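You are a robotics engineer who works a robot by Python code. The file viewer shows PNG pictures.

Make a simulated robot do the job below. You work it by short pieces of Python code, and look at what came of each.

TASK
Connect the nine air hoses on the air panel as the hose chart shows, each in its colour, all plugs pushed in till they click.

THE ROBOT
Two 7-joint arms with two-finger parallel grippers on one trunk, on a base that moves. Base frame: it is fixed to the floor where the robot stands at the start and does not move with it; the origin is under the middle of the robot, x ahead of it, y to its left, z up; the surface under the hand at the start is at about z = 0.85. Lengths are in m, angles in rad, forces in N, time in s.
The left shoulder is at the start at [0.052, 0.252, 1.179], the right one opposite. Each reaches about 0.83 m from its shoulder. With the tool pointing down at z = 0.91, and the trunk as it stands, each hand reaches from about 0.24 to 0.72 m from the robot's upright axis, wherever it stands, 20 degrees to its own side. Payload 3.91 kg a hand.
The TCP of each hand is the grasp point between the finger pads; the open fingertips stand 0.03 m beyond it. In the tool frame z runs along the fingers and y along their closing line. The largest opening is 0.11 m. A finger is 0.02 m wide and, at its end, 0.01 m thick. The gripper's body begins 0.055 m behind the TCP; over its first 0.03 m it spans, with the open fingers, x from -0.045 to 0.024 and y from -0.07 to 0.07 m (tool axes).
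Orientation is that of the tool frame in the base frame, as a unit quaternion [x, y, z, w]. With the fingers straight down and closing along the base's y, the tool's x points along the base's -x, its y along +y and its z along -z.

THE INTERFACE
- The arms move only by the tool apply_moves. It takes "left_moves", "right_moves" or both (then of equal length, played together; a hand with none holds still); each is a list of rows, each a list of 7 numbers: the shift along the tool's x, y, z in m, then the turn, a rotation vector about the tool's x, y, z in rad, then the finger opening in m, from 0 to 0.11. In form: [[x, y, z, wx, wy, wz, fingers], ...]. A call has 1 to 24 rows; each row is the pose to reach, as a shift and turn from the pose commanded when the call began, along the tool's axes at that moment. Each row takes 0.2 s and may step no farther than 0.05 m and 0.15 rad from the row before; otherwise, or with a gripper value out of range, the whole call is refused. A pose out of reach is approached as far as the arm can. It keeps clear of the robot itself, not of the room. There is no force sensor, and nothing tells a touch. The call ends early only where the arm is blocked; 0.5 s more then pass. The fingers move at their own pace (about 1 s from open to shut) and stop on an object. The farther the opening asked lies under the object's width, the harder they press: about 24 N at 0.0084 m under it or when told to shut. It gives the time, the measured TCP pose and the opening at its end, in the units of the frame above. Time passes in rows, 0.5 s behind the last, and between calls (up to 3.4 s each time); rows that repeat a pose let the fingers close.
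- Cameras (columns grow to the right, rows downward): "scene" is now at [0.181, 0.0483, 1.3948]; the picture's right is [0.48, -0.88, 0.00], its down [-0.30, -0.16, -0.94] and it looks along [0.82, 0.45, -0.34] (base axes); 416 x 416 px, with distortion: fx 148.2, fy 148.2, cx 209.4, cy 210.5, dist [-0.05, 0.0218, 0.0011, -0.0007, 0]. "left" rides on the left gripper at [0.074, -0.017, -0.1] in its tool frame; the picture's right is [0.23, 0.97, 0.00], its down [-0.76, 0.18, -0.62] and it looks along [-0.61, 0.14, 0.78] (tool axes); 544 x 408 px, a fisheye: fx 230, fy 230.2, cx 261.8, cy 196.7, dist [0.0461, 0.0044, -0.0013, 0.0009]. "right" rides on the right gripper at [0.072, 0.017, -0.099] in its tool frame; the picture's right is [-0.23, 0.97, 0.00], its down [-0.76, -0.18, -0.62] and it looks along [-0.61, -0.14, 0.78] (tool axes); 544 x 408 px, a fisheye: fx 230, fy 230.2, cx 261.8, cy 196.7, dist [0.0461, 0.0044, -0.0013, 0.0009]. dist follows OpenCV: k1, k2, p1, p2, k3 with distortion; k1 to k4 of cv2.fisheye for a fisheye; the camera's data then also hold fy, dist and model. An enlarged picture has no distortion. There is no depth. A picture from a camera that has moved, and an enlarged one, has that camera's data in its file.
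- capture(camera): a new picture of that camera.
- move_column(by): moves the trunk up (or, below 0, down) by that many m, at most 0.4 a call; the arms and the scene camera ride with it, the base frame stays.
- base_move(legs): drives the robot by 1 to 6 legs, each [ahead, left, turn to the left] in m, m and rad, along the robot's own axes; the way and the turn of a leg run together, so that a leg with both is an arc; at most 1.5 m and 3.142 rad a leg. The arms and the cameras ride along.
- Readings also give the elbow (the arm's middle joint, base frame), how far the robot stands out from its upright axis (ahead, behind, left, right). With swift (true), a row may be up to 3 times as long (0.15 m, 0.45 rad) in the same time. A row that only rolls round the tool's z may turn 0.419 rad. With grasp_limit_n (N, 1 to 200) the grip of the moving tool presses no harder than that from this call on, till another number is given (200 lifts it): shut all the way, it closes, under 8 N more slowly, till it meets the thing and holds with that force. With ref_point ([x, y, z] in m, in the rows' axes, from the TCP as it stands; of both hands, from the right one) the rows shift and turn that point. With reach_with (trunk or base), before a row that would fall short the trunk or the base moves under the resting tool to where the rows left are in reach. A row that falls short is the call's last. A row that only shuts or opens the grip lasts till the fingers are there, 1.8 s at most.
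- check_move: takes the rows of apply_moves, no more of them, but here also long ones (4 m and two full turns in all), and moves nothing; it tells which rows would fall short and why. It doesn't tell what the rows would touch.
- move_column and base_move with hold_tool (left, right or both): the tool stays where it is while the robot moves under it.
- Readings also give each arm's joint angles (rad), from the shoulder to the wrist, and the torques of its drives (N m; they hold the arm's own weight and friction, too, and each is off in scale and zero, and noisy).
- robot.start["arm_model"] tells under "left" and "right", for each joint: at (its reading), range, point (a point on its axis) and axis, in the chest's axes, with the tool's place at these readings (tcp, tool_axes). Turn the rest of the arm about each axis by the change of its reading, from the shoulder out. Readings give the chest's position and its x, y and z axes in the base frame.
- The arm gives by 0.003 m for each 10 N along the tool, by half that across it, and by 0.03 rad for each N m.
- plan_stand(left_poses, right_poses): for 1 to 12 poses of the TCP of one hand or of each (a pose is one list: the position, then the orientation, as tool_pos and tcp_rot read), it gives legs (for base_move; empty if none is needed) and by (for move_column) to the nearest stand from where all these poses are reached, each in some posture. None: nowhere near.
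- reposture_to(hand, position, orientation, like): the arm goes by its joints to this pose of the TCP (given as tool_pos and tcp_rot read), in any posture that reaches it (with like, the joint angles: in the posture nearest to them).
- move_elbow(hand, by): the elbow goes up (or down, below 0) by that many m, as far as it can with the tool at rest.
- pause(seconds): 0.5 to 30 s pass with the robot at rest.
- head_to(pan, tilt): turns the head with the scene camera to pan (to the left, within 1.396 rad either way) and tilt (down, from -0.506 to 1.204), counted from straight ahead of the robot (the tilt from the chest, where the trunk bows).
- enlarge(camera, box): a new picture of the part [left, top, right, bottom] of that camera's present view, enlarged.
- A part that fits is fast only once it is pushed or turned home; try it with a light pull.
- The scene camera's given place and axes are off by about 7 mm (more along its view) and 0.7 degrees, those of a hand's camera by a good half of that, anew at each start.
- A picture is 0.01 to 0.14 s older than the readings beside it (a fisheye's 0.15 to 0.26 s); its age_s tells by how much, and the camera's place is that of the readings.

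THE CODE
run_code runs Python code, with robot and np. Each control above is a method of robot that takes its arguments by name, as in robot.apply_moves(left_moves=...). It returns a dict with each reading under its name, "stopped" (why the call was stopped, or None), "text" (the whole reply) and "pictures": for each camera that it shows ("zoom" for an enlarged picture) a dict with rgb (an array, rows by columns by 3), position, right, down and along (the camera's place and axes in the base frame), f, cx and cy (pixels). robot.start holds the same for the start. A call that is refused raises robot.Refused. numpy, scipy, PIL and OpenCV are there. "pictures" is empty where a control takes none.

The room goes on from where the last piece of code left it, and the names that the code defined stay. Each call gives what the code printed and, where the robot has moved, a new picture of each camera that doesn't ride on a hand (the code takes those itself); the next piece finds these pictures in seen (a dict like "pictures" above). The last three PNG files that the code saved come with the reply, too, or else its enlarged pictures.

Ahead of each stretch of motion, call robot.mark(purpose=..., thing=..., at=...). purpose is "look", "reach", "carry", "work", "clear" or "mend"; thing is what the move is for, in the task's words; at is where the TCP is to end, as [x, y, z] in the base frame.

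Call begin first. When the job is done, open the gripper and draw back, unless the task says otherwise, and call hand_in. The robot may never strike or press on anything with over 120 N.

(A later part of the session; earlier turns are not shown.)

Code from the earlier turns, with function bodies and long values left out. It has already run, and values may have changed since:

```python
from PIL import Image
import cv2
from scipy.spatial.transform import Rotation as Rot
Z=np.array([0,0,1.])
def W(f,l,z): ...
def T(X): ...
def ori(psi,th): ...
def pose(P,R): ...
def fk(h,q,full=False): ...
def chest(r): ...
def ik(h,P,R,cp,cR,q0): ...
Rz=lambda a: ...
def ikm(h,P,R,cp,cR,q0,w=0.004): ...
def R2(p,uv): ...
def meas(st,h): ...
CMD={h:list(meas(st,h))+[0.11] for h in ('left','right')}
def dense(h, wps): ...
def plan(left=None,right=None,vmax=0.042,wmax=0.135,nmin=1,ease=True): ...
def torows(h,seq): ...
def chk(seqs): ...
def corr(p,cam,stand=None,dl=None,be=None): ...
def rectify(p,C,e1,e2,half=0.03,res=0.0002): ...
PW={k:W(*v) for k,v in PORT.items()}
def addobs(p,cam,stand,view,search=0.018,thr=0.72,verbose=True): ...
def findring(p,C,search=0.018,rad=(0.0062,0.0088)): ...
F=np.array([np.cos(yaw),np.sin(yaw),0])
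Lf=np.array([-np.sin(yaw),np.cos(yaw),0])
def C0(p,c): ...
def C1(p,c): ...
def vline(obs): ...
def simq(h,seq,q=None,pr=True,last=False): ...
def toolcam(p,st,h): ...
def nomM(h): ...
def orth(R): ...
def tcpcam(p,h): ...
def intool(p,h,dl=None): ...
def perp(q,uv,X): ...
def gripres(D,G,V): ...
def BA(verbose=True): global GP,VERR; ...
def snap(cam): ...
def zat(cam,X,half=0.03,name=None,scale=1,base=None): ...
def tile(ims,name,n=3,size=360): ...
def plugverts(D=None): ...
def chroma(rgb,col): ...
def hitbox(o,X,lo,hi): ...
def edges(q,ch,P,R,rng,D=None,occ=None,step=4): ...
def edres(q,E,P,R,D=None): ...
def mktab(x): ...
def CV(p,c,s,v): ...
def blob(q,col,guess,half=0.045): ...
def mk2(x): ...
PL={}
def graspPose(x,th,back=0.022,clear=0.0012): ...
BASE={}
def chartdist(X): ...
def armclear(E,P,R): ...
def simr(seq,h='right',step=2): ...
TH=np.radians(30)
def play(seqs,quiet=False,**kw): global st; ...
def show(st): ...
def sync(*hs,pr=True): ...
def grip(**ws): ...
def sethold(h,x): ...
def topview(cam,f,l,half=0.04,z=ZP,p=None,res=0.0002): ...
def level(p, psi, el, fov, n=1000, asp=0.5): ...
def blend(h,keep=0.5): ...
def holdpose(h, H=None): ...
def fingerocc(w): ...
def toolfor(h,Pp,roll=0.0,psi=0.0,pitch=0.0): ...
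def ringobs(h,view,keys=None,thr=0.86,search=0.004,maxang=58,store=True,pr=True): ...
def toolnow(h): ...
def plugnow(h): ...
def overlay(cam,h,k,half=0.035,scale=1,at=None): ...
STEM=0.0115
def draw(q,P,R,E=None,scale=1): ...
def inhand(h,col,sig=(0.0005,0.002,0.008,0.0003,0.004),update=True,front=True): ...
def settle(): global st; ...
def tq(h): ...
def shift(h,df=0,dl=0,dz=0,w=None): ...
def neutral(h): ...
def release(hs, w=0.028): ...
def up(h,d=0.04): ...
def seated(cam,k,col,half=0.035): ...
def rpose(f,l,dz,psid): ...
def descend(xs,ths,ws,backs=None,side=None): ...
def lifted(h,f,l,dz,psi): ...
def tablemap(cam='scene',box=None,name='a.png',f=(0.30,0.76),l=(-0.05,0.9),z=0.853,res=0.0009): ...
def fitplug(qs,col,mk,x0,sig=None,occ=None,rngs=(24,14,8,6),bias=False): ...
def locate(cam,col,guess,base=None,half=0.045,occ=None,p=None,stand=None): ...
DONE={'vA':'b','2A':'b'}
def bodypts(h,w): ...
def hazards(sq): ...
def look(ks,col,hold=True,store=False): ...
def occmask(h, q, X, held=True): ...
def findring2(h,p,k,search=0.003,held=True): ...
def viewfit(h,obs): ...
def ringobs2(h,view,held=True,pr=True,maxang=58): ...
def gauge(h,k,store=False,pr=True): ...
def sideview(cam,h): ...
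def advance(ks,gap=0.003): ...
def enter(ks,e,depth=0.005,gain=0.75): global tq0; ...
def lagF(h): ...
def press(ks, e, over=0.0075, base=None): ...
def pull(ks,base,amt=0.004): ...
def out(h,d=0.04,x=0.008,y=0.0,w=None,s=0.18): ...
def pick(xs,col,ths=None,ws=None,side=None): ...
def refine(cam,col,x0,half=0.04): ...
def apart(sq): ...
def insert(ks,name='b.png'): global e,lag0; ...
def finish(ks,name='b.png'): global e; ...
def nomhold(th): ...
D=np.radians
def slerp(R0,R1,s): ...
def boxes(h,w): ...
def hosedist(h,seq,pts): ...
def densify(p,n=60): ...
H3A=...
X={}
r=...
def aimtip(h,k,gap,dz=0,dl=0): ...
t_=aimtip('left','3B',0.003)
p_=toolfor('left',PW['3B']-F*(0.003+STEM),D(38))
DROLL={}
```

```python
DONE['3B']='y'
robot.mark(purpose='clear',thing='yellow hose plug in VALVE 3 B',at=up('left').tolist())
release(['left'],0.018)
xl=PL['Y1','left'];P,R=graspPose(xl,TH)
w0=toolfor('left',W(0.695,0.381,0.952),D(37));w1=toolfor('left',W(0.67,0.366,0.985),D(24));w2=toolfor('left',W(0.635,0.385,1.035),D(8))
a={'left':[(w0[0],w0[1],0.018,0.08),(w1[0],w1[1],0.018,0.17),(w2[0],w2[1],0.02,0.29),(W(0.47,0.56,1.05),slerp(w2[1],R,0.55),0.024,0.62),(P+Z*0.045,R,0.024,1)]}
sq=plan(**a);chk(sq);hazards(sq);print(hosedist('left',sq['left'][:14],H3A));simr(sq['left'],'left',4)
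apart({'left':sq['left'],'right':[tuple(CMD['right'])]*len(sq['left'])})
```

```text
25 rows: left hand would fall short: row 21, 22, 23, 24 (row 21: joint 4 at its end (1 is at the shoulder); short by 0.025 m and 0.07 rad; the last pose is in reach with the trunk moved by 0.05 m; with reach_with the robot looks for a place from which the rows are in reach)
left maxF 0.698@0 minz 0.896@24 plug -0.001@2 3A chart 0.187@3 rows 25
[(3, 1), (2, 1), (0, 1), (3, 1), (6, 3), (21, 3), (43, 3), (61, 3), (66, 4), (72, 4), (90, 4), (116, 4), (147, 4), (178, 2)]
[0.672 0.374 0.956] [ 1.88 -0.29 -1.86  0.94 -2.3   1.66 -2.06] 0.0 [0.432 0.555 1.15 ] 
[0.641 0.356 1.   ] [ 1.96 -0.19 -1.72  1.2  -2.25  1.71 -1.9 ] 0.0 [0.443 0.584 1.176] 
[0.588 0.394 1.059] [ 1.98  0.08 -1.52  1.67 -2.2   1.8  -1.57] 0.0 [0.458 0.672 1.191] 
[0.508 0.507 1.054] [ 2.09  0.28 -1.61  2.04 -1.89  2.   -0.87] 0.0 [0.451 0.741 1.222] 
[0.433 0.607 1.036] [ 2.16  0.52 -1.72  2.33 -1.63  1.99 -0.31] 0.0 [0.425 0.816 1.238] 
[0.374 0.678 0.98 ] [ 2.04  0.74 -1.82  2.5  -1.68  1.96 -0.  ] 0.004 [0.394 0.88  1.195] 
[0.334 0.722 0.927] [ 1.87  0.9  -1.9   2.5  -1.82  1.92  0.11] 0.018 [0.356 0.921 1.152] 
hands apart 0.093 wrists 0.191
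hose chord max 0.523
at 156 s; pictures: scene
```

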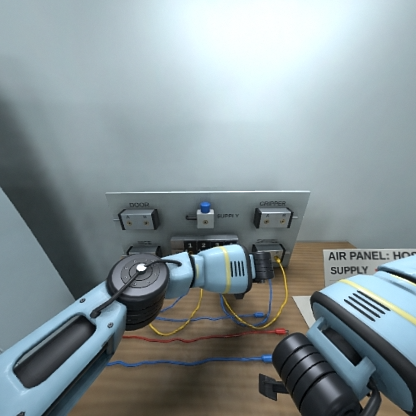

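```python
w0=toolfor('left',W(0.692,0.380,0.949),D(38));w1=toolfor('left',W(0.668,0.365,0.98),D(27));w2=toolfor('left',W(0.635,0.383,1.032),D(8))
for th,hgt in ((38,0.045),(38,0.035),(42,0.04)):
    P,R=graspPose(xl,D(th))
    a={'left':[(w0[0],w0[1],0.018,0.08),(w1[0],w1[1],0.018,0.17),(w2[0],w2[1],0.02,0.29),(W(0.48,0.55,1.04),slerp(w2[1],R,0.55),0.024,0.62),(P+Z*hgt,R,0.024,1)]}
    sq=plan(**a);print(th,hgt);chk(sq);hazards(sq);print(hosedist('left',sq['left'][:9],H3A));simr(sq['left'],'left',30)
```

```text
38 0.045
25 rows: left hand would fall short: row 23, 24 (row 23: joint 4 at its end (1 is at the shoulder); short by 0.011 m and 0.017 rad; the last pose is in reach with the trunk moved by 0.05 m; with reach_with the robot looks for a place from which the rows are in reach)
left maxF 0.697@0 minz 0.896@24 plug 0.000@0 3B chart 0.183@4 rows 25
[(4, 1), (4, 1), (3, 1), (3, 1), (7, 3), (19, 3), (41, 3), (58, 3), (63, 4)]
[0.671 0.374 0.955] [ 1.89 -0.29 -1.87  0.94 -2.29  1.66 -2.05] 0.0 [0.431 0.554 1.15 ] 
[0.334 0.718 0.926] [ 1.95  0.76 -2.04  2.5  -1.78  1.95  0.26] 0.0079 [0.387 0.888 1.165] 
38 0.035
25 rows: left hand would fall short: row 24 (row 24: joint 4 at its end (1 is at the shoulder); short by 0.01 m and 0.017 rad; the last pose is in reach with the trunk moved by 0.05 m; with reach_with the robot looks for a place from which the rows are in reach)
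left maxF 0.697@0 minz 0.886@24 plug 0.000@0 3B chart 0.183@4 rows 25
[(4, 1), (4, 1), (3, 1), (3, 1), (7, 3), (19, 3), (41, 3), (58, 3), (63, 4)]
[0.671 0.374 0.955] [ 1.89 -0.29 -1.87  0.94 -2.29  1.66 -2.05] 0.0 [0.431 0.554 1.15 ] 
[0.334 0.718 0.916] [ 1.94  0.76 -2.08  2.5  -1.82  1.93  0.27] 0.0047 [0.388 0.887 1.163] 
42 0.04
25 rows: every row is in reach
left maxF 0.697@0 minz 0.891@24 plug 0.000@0 3B chart 0.183@4 rows 25
[(4, 1), (4, 1), (3, 1), (3, 1), (7, 3), (19, 3), (41, 3), (58, 3), (63, 4)]
[0.671 0.374 0.955] [ 1.89 -0.29 -1.87  0.94 -2.29  1.66 -2.05] 0.0 [0.431 0.554 1.15 ] 
[0.334 0.716 0.92 ] [ 2.    0.68 -2.14  2.5  -1.77  1.93  0.33] 0.0003 [0.403 0.867 1.176]
at 156 s; pictures: scene
```

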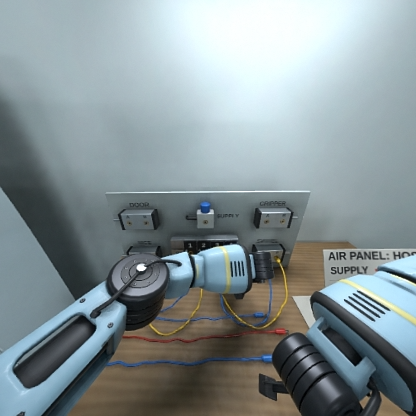

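```python
T42=D(42);P,R=graspPose(xl,T42)
a={'left':[(w0[0],w0[1],0.018,0.08),(w1[0],w1[1],0.018,0.17),(w2[0],w2[1],0.02,0.29),(W(0.48,0.55,1.04),slerp(w2[1],R,0.55),0.024,0.62),(P+Z*0.035,R,0.024,1)]}
sq=plan(**a);r=chk(sq)
if 'every row' in r['text']:
    robot.mark(purpose='reach',thing='left plug of the next yellow hose',at=(P+Z*0.035).tolist())
    play(sq);settle();sync()
    ims=[]
    for h,x0 in (('left',xl),('right',X['right'])):
        X[h],im=refine(h,'y',x0);ims.append(im)
    ims+=[BASE[h]['rgb'][::-1,::-1][:,68:476] for h in ('left','right')]
    tile(ims,'a.png',2,544);tablemap(name='b.png')
    tile([seated('scene',k,DONE[k]) for k in DONE],'c.png',4,270)
```

```text
25 rows: every row is in reach
t 162.3 stopped: None
left tcp [0.3336 0.7173 0.9147] w 0.024 elbow [0.42  0.827 1.235] q [ 2.18  0.52 -2.38  2.48 -1.72  1.68  0.38] 
right tcp [0.3331 0.1992 0.9269] w 0.024 elbow [0.407 0.021 1.214] q [ 2.1   0.55 -2.11  2.48 -1.69  1.68  0.34] {'elbow': np.float64(0.186), 'fore': np.float64(0.186), 'hand': np.float64(0.175)}
left cam-tcp [0.3334 0.7165 0.9148] vs aim mm [-1.   0.4 -0.4] mrad [4.4 2.5 6.1] | vs true [-1.   0.4 -0.4] [4.4 2.5 6.1]
right cam-tcp [0.3335 0.1973 0.9261] vs aim mm [ 0.7 -0.   0.7] mrad [ 0.8 -3.9 -0.8] | vs true [-0.5 -1.1 -1.1] [-1.  -0.8  1. ]
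left refined [0.3382 0.7511 1.5692] from [0.3347 0.7507 1.5632] n 93 med 0.21
right refined [ 0.3382  0.1715 -1.5713] from [ 0.3369  0.172  -1.57  ] n 107 med 0.4
at 163 s; pictures: scene, a.png, b.png, c.png
```

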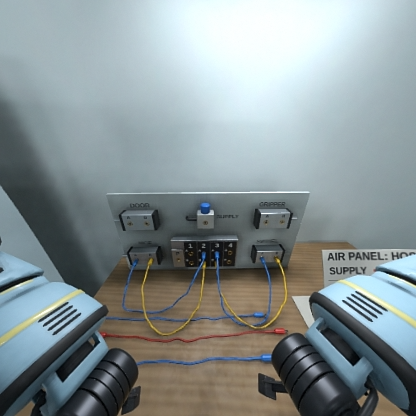

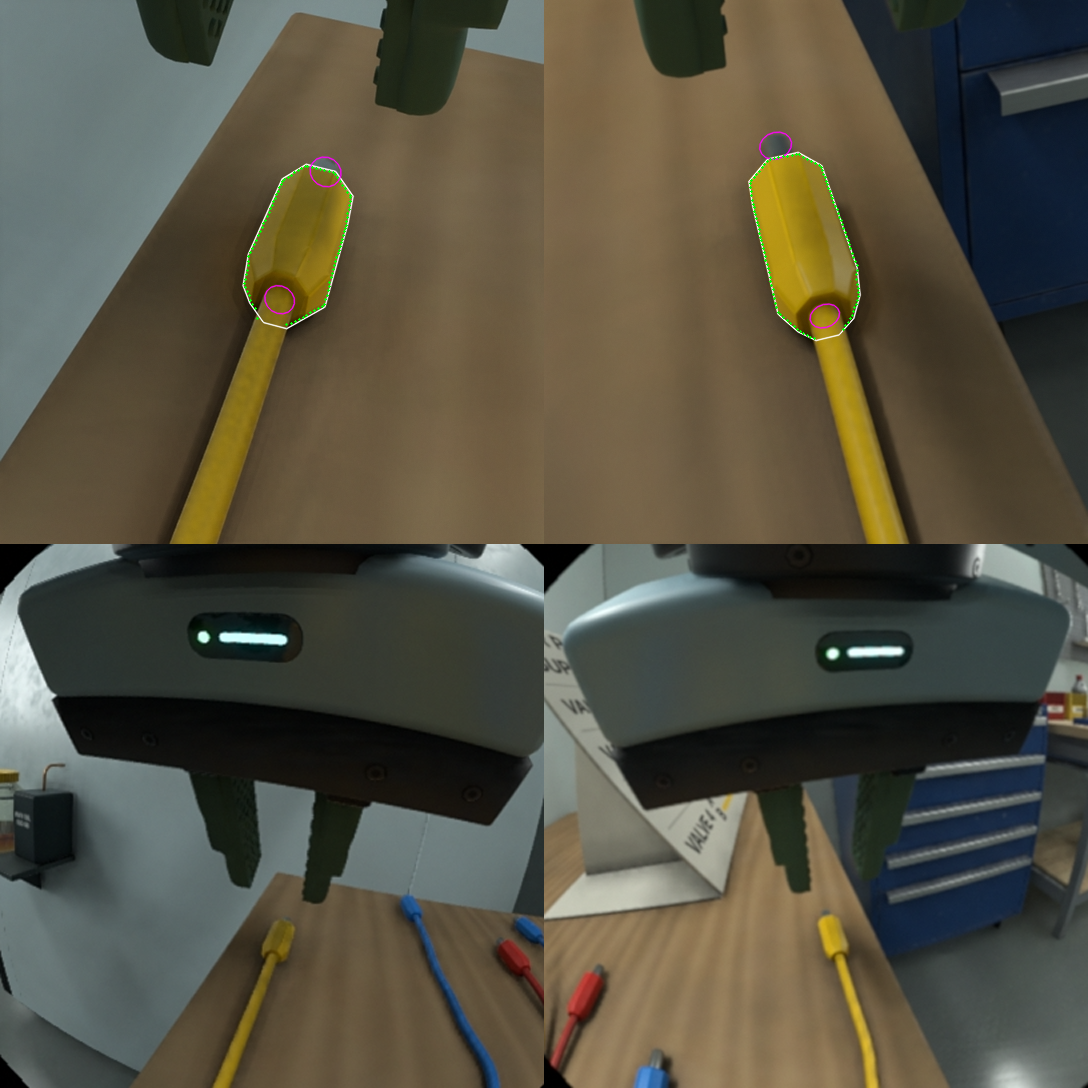

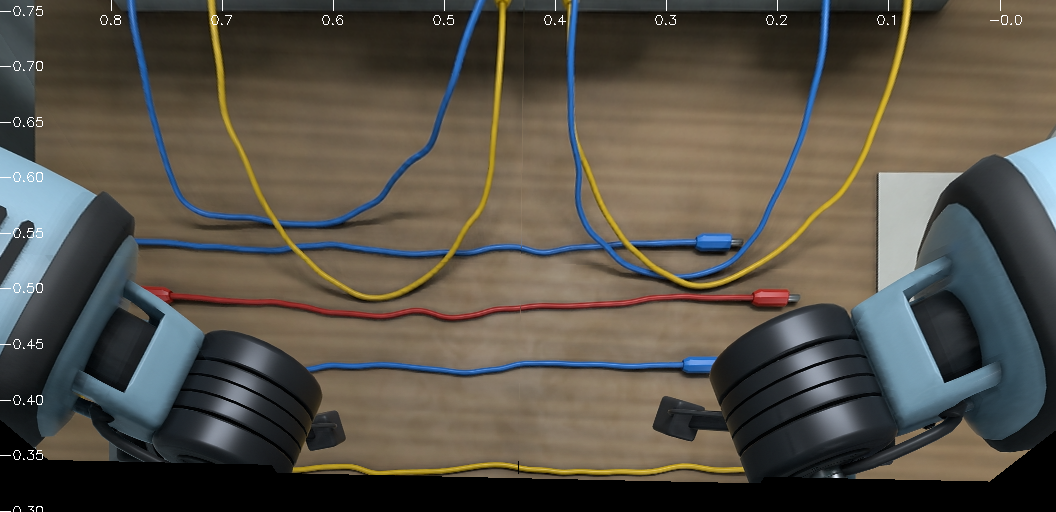

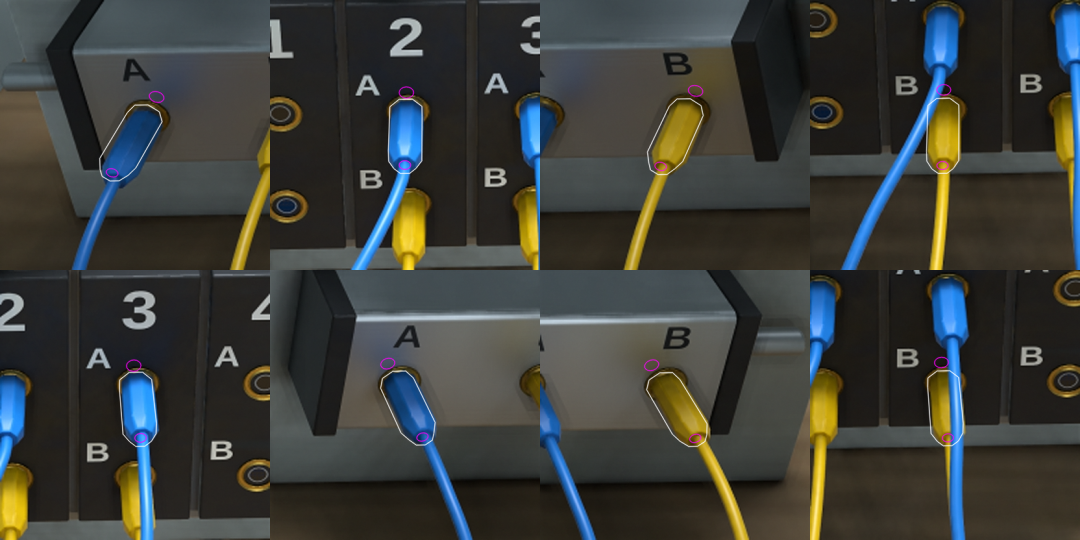

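```python
p=robot.start['pictures'];print(p.keys())
Image.fromarray(p['scene']['rgb']).resize((1248,1248),Image.LANCZOS).save('a.png')
Image.fromarray(np.hstack([p['left']['rgb'],p['right']['rgb']])).save('b.png')
print(robot.start['text'])
import os;print(os.listdir('.'))
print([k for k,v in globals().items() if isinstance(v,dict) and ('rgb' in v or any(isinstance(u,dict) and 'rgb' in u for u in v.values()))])
```

```text
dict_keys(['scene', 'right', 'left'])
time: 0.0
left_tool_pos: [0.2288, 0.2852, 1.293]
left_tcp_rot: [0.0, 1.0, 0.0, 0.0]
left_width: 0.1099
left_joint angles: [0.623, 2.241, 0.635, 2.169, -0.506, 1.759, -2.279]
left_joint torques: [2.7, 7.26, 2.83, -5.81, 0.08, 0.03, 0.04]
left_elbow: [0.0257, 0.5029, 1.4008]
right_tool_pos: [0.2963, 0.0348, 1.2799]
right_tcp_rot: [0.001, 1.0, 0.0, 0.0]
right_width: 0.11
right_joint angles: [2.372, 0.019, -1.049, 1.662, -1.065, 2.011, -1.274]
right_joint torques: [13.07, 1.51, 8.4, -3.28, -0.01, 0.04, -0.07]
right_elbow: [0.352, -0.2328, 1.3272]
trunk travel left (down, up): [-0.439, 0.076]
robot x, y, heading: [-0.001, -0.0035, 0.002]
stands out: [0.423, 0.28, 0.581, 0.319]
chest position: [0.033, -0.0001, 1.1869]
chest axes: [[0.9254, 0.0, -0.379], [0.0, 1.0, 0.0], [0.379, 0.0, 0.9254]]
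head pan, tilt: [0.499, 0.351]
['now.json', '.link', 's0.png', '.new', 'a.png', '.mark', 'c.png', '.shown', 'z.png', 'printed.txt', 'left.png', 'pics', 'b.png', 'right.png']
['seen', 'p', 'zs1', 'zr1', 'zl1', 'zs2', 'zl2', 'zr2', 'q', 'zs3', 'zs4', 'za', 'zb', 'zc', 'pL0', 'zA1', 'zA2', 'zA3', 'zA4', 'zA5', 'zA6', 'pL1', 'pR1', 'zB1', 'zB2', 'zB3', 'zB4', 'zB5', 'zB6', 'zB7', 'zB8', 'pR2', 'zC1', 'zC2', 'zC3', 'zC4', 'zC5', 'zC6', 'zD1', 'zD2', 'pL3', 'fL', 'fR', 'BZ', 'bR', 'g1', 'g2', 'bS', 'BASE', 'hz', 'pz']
at 163 s; pictures: a.png, b.png
```

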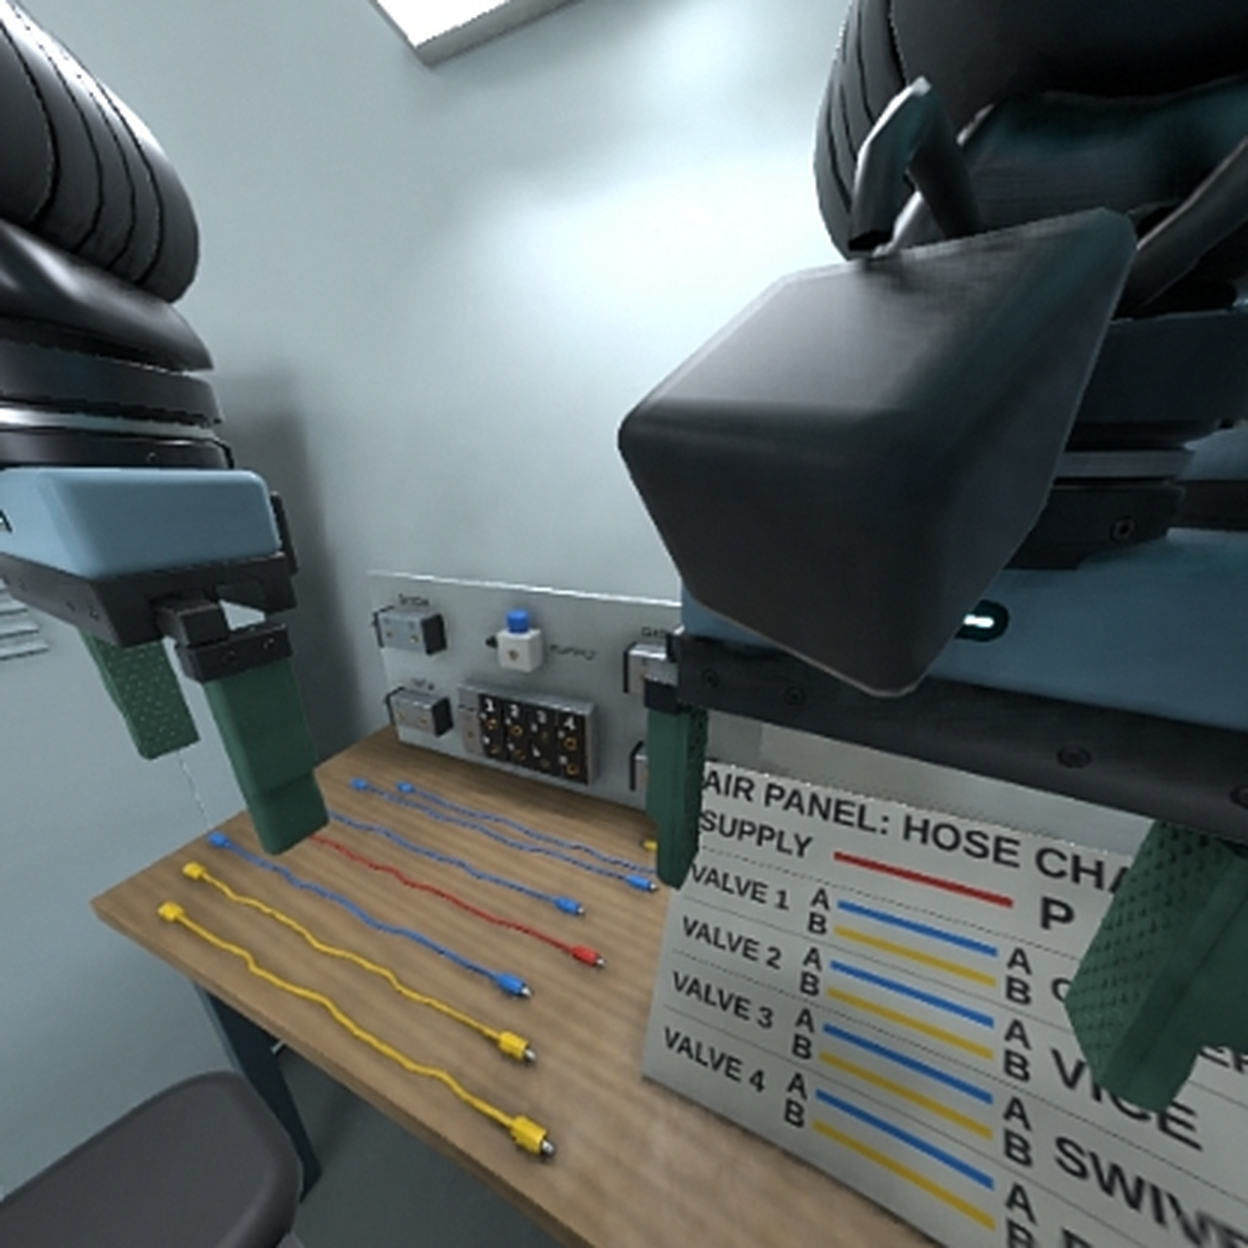

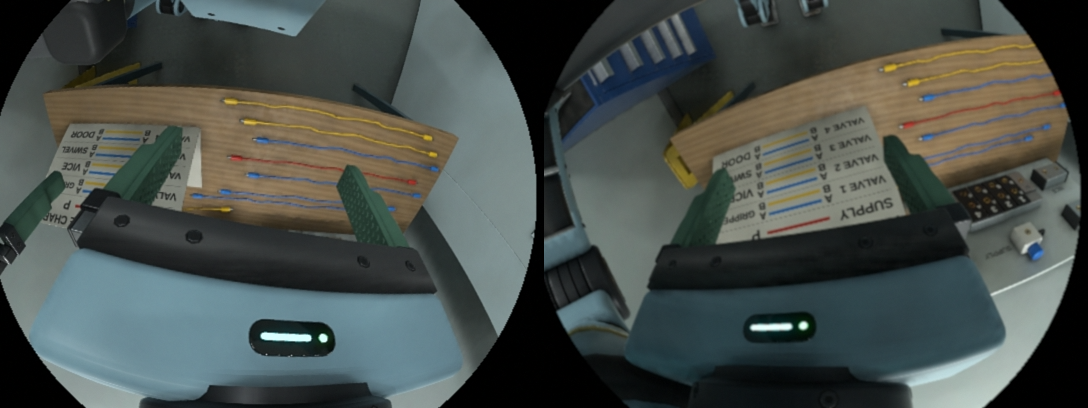

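```python
names=['zs1','zr1','zl1','zs2','zl2','zr2','zs3','zs4','za','zb','zc','pL0','zA1','zA2','zA3','zA4','zA5','zA6','pL1','pR1','zB1','zB2','zB3','zB4','zB5','zB6','zB7','zB8','pR2','zC1','zC2','zC3','zC4','zC5','zC6','zD1','zD2','pL3','fL','fR','bR','bS']
ims=[]
for n in names:
    v=globals()[n]
    if 'rgb' not in v: continue
    im=cv2.resize(v['rgb'],(220,220),interpolation=cv2.INTER_AREA);cv2.putText(im,n,(3,16),0,0.6,(255,0,0),2);ims.append(im)
tile(ims,'a.png',7,220)
```

```text
at 163 s; pictures: a.png
```

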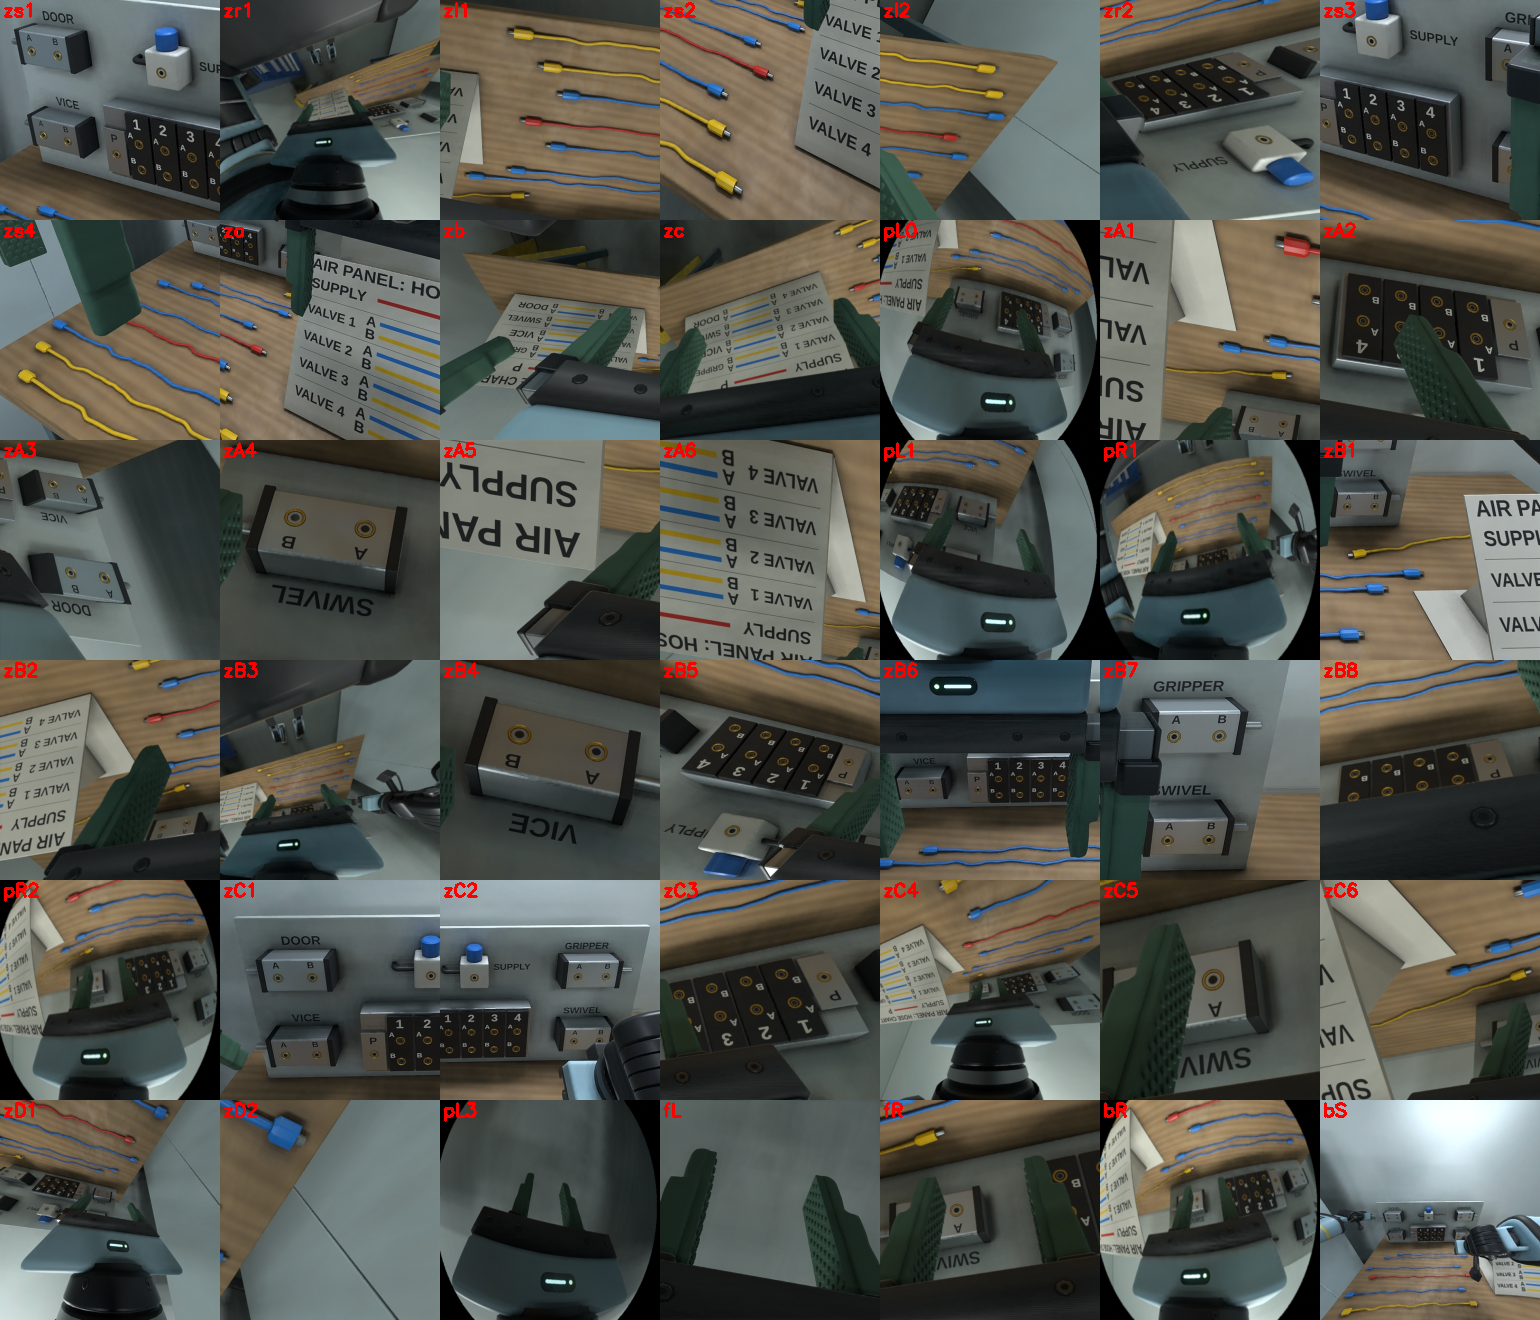

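```python
ths={'left':T42,'right':TH};X={h:X[h] for h in ('left','right')}
robot.mark(purpose='reach',thing='both plugs of a yellow hose',at=graspPose(X['left'],T42)[0].tolist())
ims=pick(X,'y',ths);tile(ims,'a.png',2,544)
for h in X: blend(h,0.3)
tL=toolfor('left',PW['1B']-F*0.028,D(-8));tR=toolfor('right',PW['gB']-F*0.028,D(-8))
a={'left':[(CMD['left'][0]+W(0.012,-0.006,0.028),CMD['left'][1],0,0.1),(W(0.45,0.61,1.02),slerp(CMD['left'][1],tL[1],0.5),0,0.48),(W(0.585,0.52,1.03),slerp(CMD['left'][1],tL[1],0.95),0,0.76),(tL[0]+W(-0.008,0.008,0.03),tL[1],0,0.92),(tL[0],tL[1],0,1)],
   'right':[(CMD['right'][0]+W(0.008,0.008,0.028),CMD['right'][1],0,0.1),(W(0.44,0.235,1.06),slerp(CMD['right'][1],tR[1],0.5),0,0.48),(W(0.57,0.20,1.145),slerp(CMD['right'][1],tR[1],0.95),0,0.78),(tR[0],tR[1],0,1)]}
sq=plan(**a);chk(sq);hazards(sq);apart(sq);simr(sq['right'],'right',4);simr(sq['left'],'left',4)
```

```text
left cam-tcp [0.3381 0.7149 0.8821] vs aim mm [-0.1 -1.1  1.8] mrad [-3.4  3.5 -0.3] | vs true [-0.6 -0.8  1.6] [-1.2  4.8  2.7]
right cam-tcp [0.3376 0.2003 0.8808] vs aim mm [-0.6 -0.1 -1.5] mrad [-1.8  0.   3.8] | vs true [-0.8 -0.7 -2. ] [-2.3 -0.4  4.3]
left width 0.012 miss mm [-0.1 -1.1  1.8]
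left hold [-0.01    0.0432  0.7296]
left hold [-0.0102  0.0431  0.7289 -0.0001  0.0003] n 25 med 0.25 tip shift (plug axes, mm) [ 0.13 -0.11  0.26]
right width 0.0117 miss mm [-0.6 -0.1 -1.5]
right hold [-0.0126  0.0354  0.5254]
right hold [-0.0124  0.0356  0.5254  0.0004 -0.0001] n 19 med 0.3 tip shift (plug axes, mm) [-0.11  0.42 -0.27]
24 rows: every row is in reach
left maxF 0.673@23 minz 0.859@0 plug 0.029@23 2B chart 0.349@23 rows 24
right maxF 0.677@23 minz 0.858@0 plug 0.158@23 sB chart 0.071@18 rows 24
hands apart 0.109 wrists 0.222
hose chord max 0.517
[0.34  0.203 0.889] [ 2.    0.52 -2.16  2.4  -1.8   1.66  0.33] 0.0 [0.412 0.028 1.185] {'elbow': np.float64(0.167), 'fore': np.float64(0.166), 'hand': np.float64(0.161)}
[0.355 0.214 0.932] [ 2.1   0.5  -2.08  2.43 -1.7   1.7   0.21] 0.0 [0.414 0.035 1.218] {'elbow': np.float64(0.182), 'fore': np.float64(0.182), 'hand': np.float64(0.177)}
[0.399 0.232 1.008] [ 2.29  0.51 -1.95  2.42 -1.62  1.75 -0.25] 0.0 [0.401 0.036 1.277] {'elbow': np.float64(0.229), 'fore': np.float64(0.219), 'hand': np.float64(0.194)}
[0.467 0.23  1.086] [ 2.44  0.64 -1.86  2.32 -1.66  1.72 -0.96] 0.0 [ 0.365 -0.001  1.313] {'elbow': np.float64(0.281), 'fore': np.float64(0.251), 'hand': np.float64(0.181)}
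[0.558 0.204 1.143] [ 2.49  0.79 -1.82  2.08 -1.72  1.53 -1.79] 0.0 [ 0.333 -0.04   1.31 ] {'elbow': np.float64(0.302), 'fore': np.float64(0.24), 'hand': np.float64(0.134)}
[0.622 0.178 1.146] [ 2.43  0.79 -1.83  1.86 -1.74  1.42 -2.1 ] 0.0 [ 0.339 -0.041  1.298] {'elbow': np.float64(0.29), 'fore': np.float64(0.21), 'hand': np.float64(0.113)}
[0.653 0.161 1.146] [ 2.41  0.78 -1.83  1.73 -1.74  1.37 -2.24] 0.0 [ 0.344 -0.038  1.293] {'elbow': np.float64(0.283), 'fore': np.float64(0.198), 'hand': np.float64(0.115)}
[0.341 0.715 0.888] [ 2.11  0.51 -2.41  2.42 -1.79  1.65  0.37] 0.0 [0.426 0.821 1.213] 
[0.361 0.701 0.928] [ 2.23  0.5  -2.34  2.46 -1.74  1.69  0.26] 0.0 [0.423 0.817 1.249] 
[0.407 0.652 0.993] [ 2.4   0.44 -2.2   2.5  -1.75  1.7  -0.07] 0.0 [0.413 0.796 1.307] 
[0.481 0.585 1.024] [ 2.48  0.41 -2.14  2.38 -1.94  1.53 -0.54] 0.0 [0.406 0.787 1.33 ] 
[0.582 0.521 1.03 ] [ 2.44  0.43 -2.16  2.12 -2.17  1.12 -1.08] 0.0 [0.408 0.794 1.319] 
[0.637 0.51  0.99 ] [ 2.33  0.39 -2.2   1.91 -2.26  0.94 -1.2 ] 0.0 [0.426 0.783 1.286] 
[0.646 0.502 0.958] [ 2.25  0.35 -2.21  1.84 -2.32  0.92 -1.17] 0.0 [0.436 0.769 1.263]
at 165 s; pictures: scene, a.png
```

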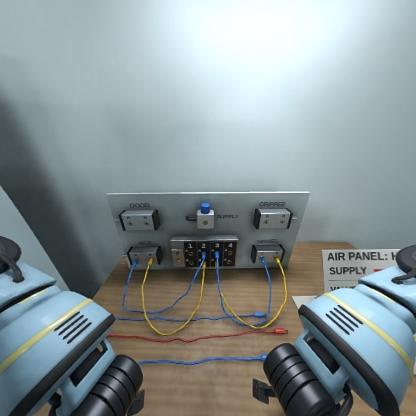

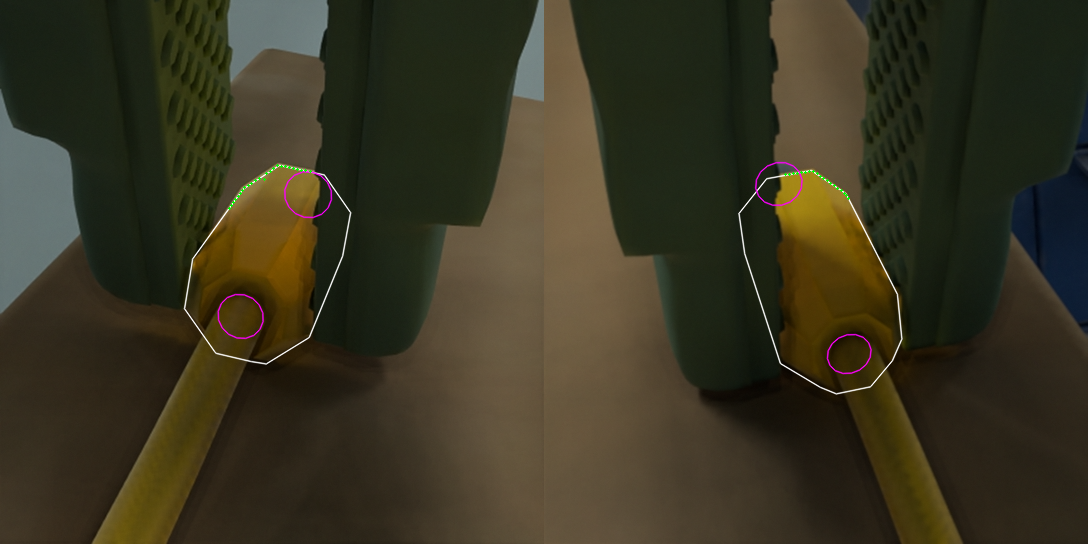

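```python
robot.mark(purpose='carry',thing='yellow hose to VALVE 1 B and GRIPPER B',at=tR[0].tolist())
play(sq);settle();sync();ks={'left':'1B','right':'gB'};look(ks,'y');tablemap(name='b.png')
Image.fromarray(BASE['right']['rgb'][::-1,::-1]).resize((1088,816),Image.LANCZOS).save('c.png')
```

```text
t 170.0 stopped: None
left tcp [0.6455 0.5036 0.9589] w 0.012 elbow [0.437 0.777 1.255] q [ 2.24  0.37 -2.19  1.85 -2.32  0.94 -1.19] 
right tcp [0.6551 0.1622 1.1466] w 0.0117 elbow [ 0.342 -0.038  1.29 ] q [ 2.41  0.78 -1.82  1.72 -1.74  1.38 -2.24] {'elbow': np.float64(0.283), 'fore': np.float64(0.198), 'hand': np.float64(0.116)}
left cam-tcp [0.644  0.5024 0.9575] vs aim mm [-1.6  0.8 -0.6] mrad [ 0.4  1.2 -1.1] | vs true [-1.5  0.8 -0.5] [ 0.   2.6 -0.3]
right cam-tcp [0.6544 0.1598 1.1461] vs aim mm [ 1.  -1.   0.1] mrad [ 5.   0.3 -6.4] | vs true [ 0.8 -0.6 -0.4] [ 4.3  0.2 -5.1]
left hold [-0.0104  0.043   0.7281  0.      0.0004] n 25 med 0.23 tip shift (plug axes, mm) [0.06 0.14 0.18]
left lv49 4A 0.96/1.00(0.1,-0.0) 4B 0.96/1.00(-0.1,-0.0)
left 1B tip-port mm [-17.24   1.75   0.45] face gap 28.74 dir [ 1.    -0.001  0.   ] n 2 viewcorr [ 0.3  1.2  0.7 -0.5  0.2 -0.1]
right hold [-0.0124  0.0357  0.5256  0.0001 -0.0001] n 17 med 0.26 tip shift (plug axes, mm) [-0.01 -0.31 -0.09]
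right rv50 4A 0.95/1.00(-0.1,0.0) 4B 0.94/1.00(0.0,-0.1) gA 0.95/1.00(0.0,0.0)
right gB tip-port mm [-15.62  -1.16   0.48] face gap 27.12 dir [ 1.    -0.006 -0.   ] n 3 viewcorr [ 0.2  0.3 -0.3 -0.   0.3  0.6]
at 171 s; pictures: scene, a.png, b.png, c.png
```

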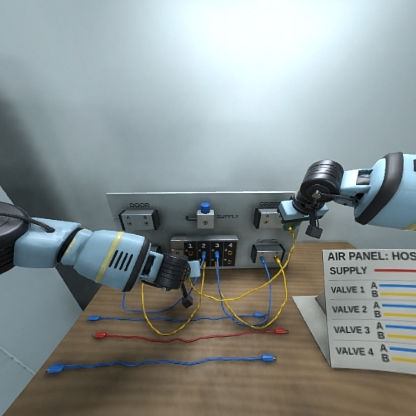

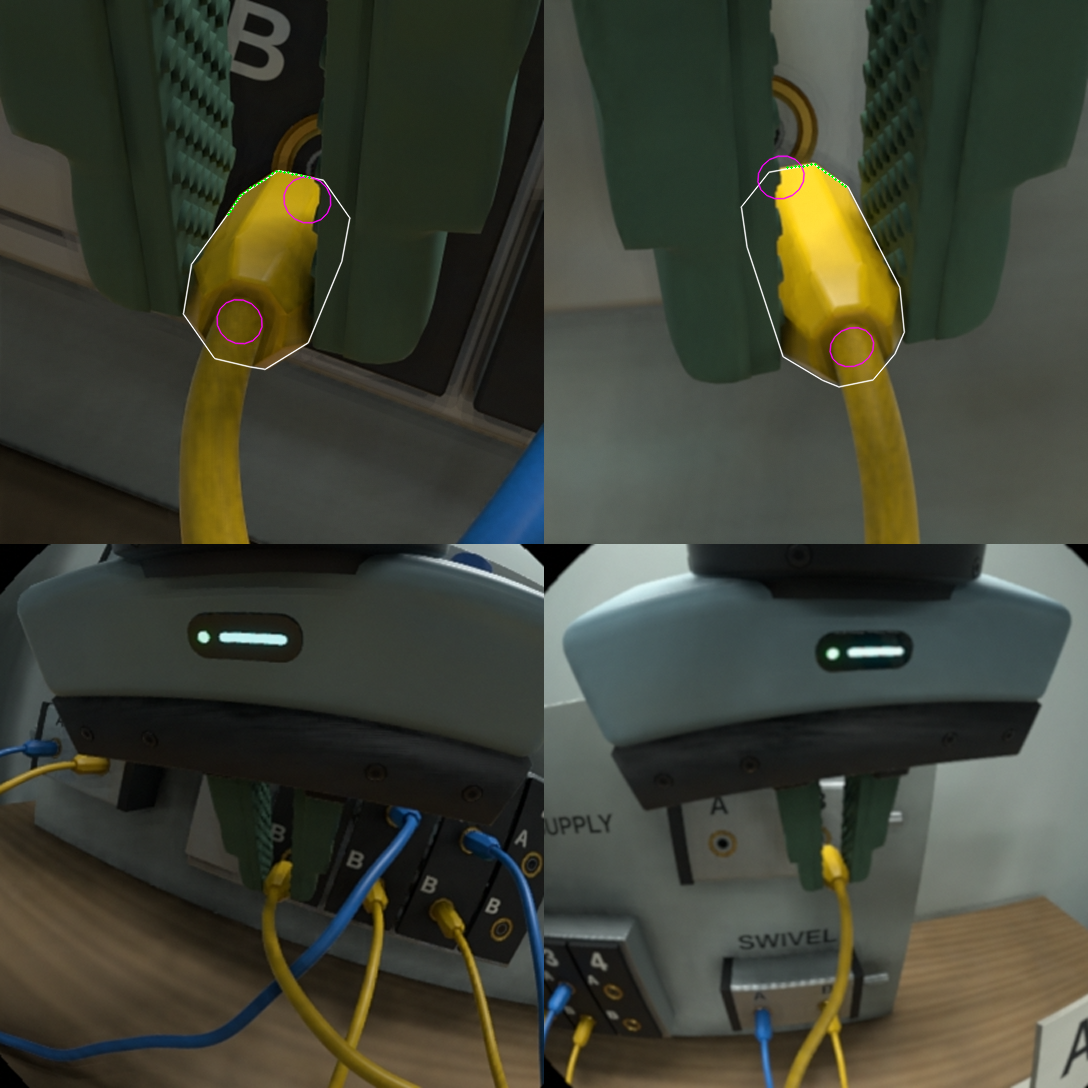

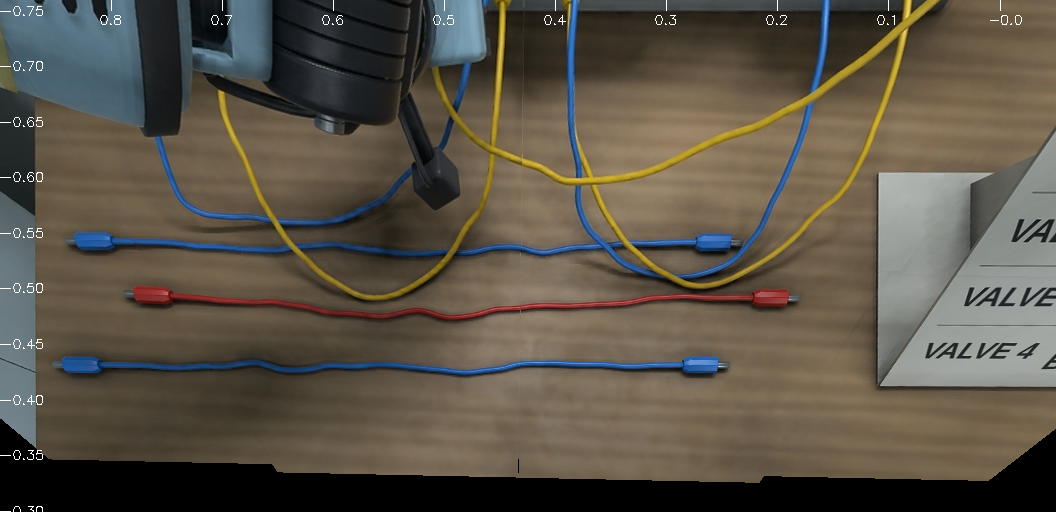

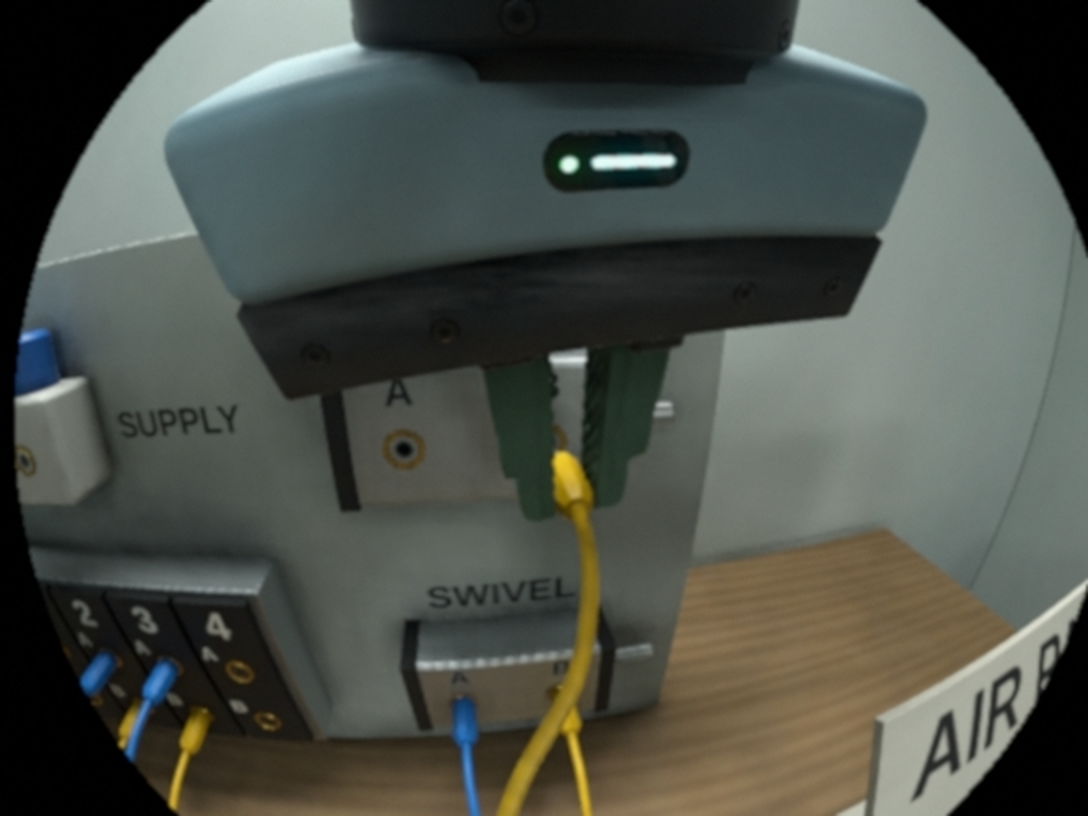

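```python
tile([overlay(h,h,k,0.025) for h,k in ks.items()],'a.png',2,544)
r=chk(plan(left=[shift('left',0.04)],right=[shift('right',0.04)],vmax=0.01))
if 'every row' in r['text']:
    ok=insert(ks);print(ok)
```

```text
5 rows: every row is in reach
left lv51 4A 0.96/0.97(0.1,-0.0) 4B 0.96/1.00(-0.1,-0.0)
left 1B tip-port mm [-3.45 -0.13  0.9 ] face gap 14.95 dir [ 1.    -0.001 -0.001] n 2 viewcorr [-0.3  0.1 -0.4 -0.2 -0.2  0.1]
right rv52 4A 0.94/1.00(-0.2,0.0) 4B 0.94/1.00(-0.0,-0.2) gA 0.96/1.00(0.1,0.0) gB 0.95/0.17(0.1,-0.1)
right gB tip-port mm [-2.78  0.85  0.47] face gap 14.28 dir [ 1.    -0.005 -0.001] n 4 viewcorr [-0.1  1.  -0.6  0.   0.6  1.6]
left 1B tip-port mm [ 3.81 -0.31 -0.45] face gap 7.69 dir [1.    0.004 0.002] n 3 viewcorr [ 0.2  1.1  0.7 -0.5  0.1  0.6]
right gB tip-port mm [2.59 0.01 0.04] face gap 8.91 dir [ 1.    -0.002 -0.001] n 3 viewcorr [-0.2  0.2 -1.9  0.6  0.9  1.7]
force {'left': array([ 4.1, -3.3, -2.6]), 'right': array([ 2.9,  1.3, -1. ])}
left 1B tip-port mm [12.67 -0.62 -1.04] face gap -1.17 dir [ 1.     0.    -0.012] n 3 viewcorr [ 0.1  1.8  1.1 -0.6  0.1  1.2]
right gB tip-port mm [11.82  0.11 -0.3 ] face gap -0.32 dir [ 1.    -0.004 -0.022] n 3 viewcorr [ 0.1 -0.4 -0.9  0.4  0.8  2.2]
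force {'left': array([12.2, -3.5,  0.5]), 'right': array([23.3,  4.1,  0.6])} lag mm {'left': np.float64(8.0), 'right': np.float64(8.9)}
left 1B tip-port mm [12.68 -0.5  -0.73] face gap -1.18 dir [1.    0.001 0.005] n 3 viewcorr [ 0.6  0.6  0.6 -0.5  0.2  1.6]
right gB tip-port mm [11.03 -0.02  0.13] face gap 0.47 dir [ 1.    -0.002  0.005] n 3 viewcorr [-0.9  1.  -0.  -0.   0.2  1.4]
force {'left': array([-6. , -0.3,  0.3]), 'right': array([-9.2,  1.8,  0.1])} lag mm {'left': np.float64(-4.3), 'right': np.float64(-1.5)}
came out by mm {'left': np.float64(-0.01), 'right': np.float64(0.78)}
True
at 177 s; pictures: scene, a.png, b.png
```

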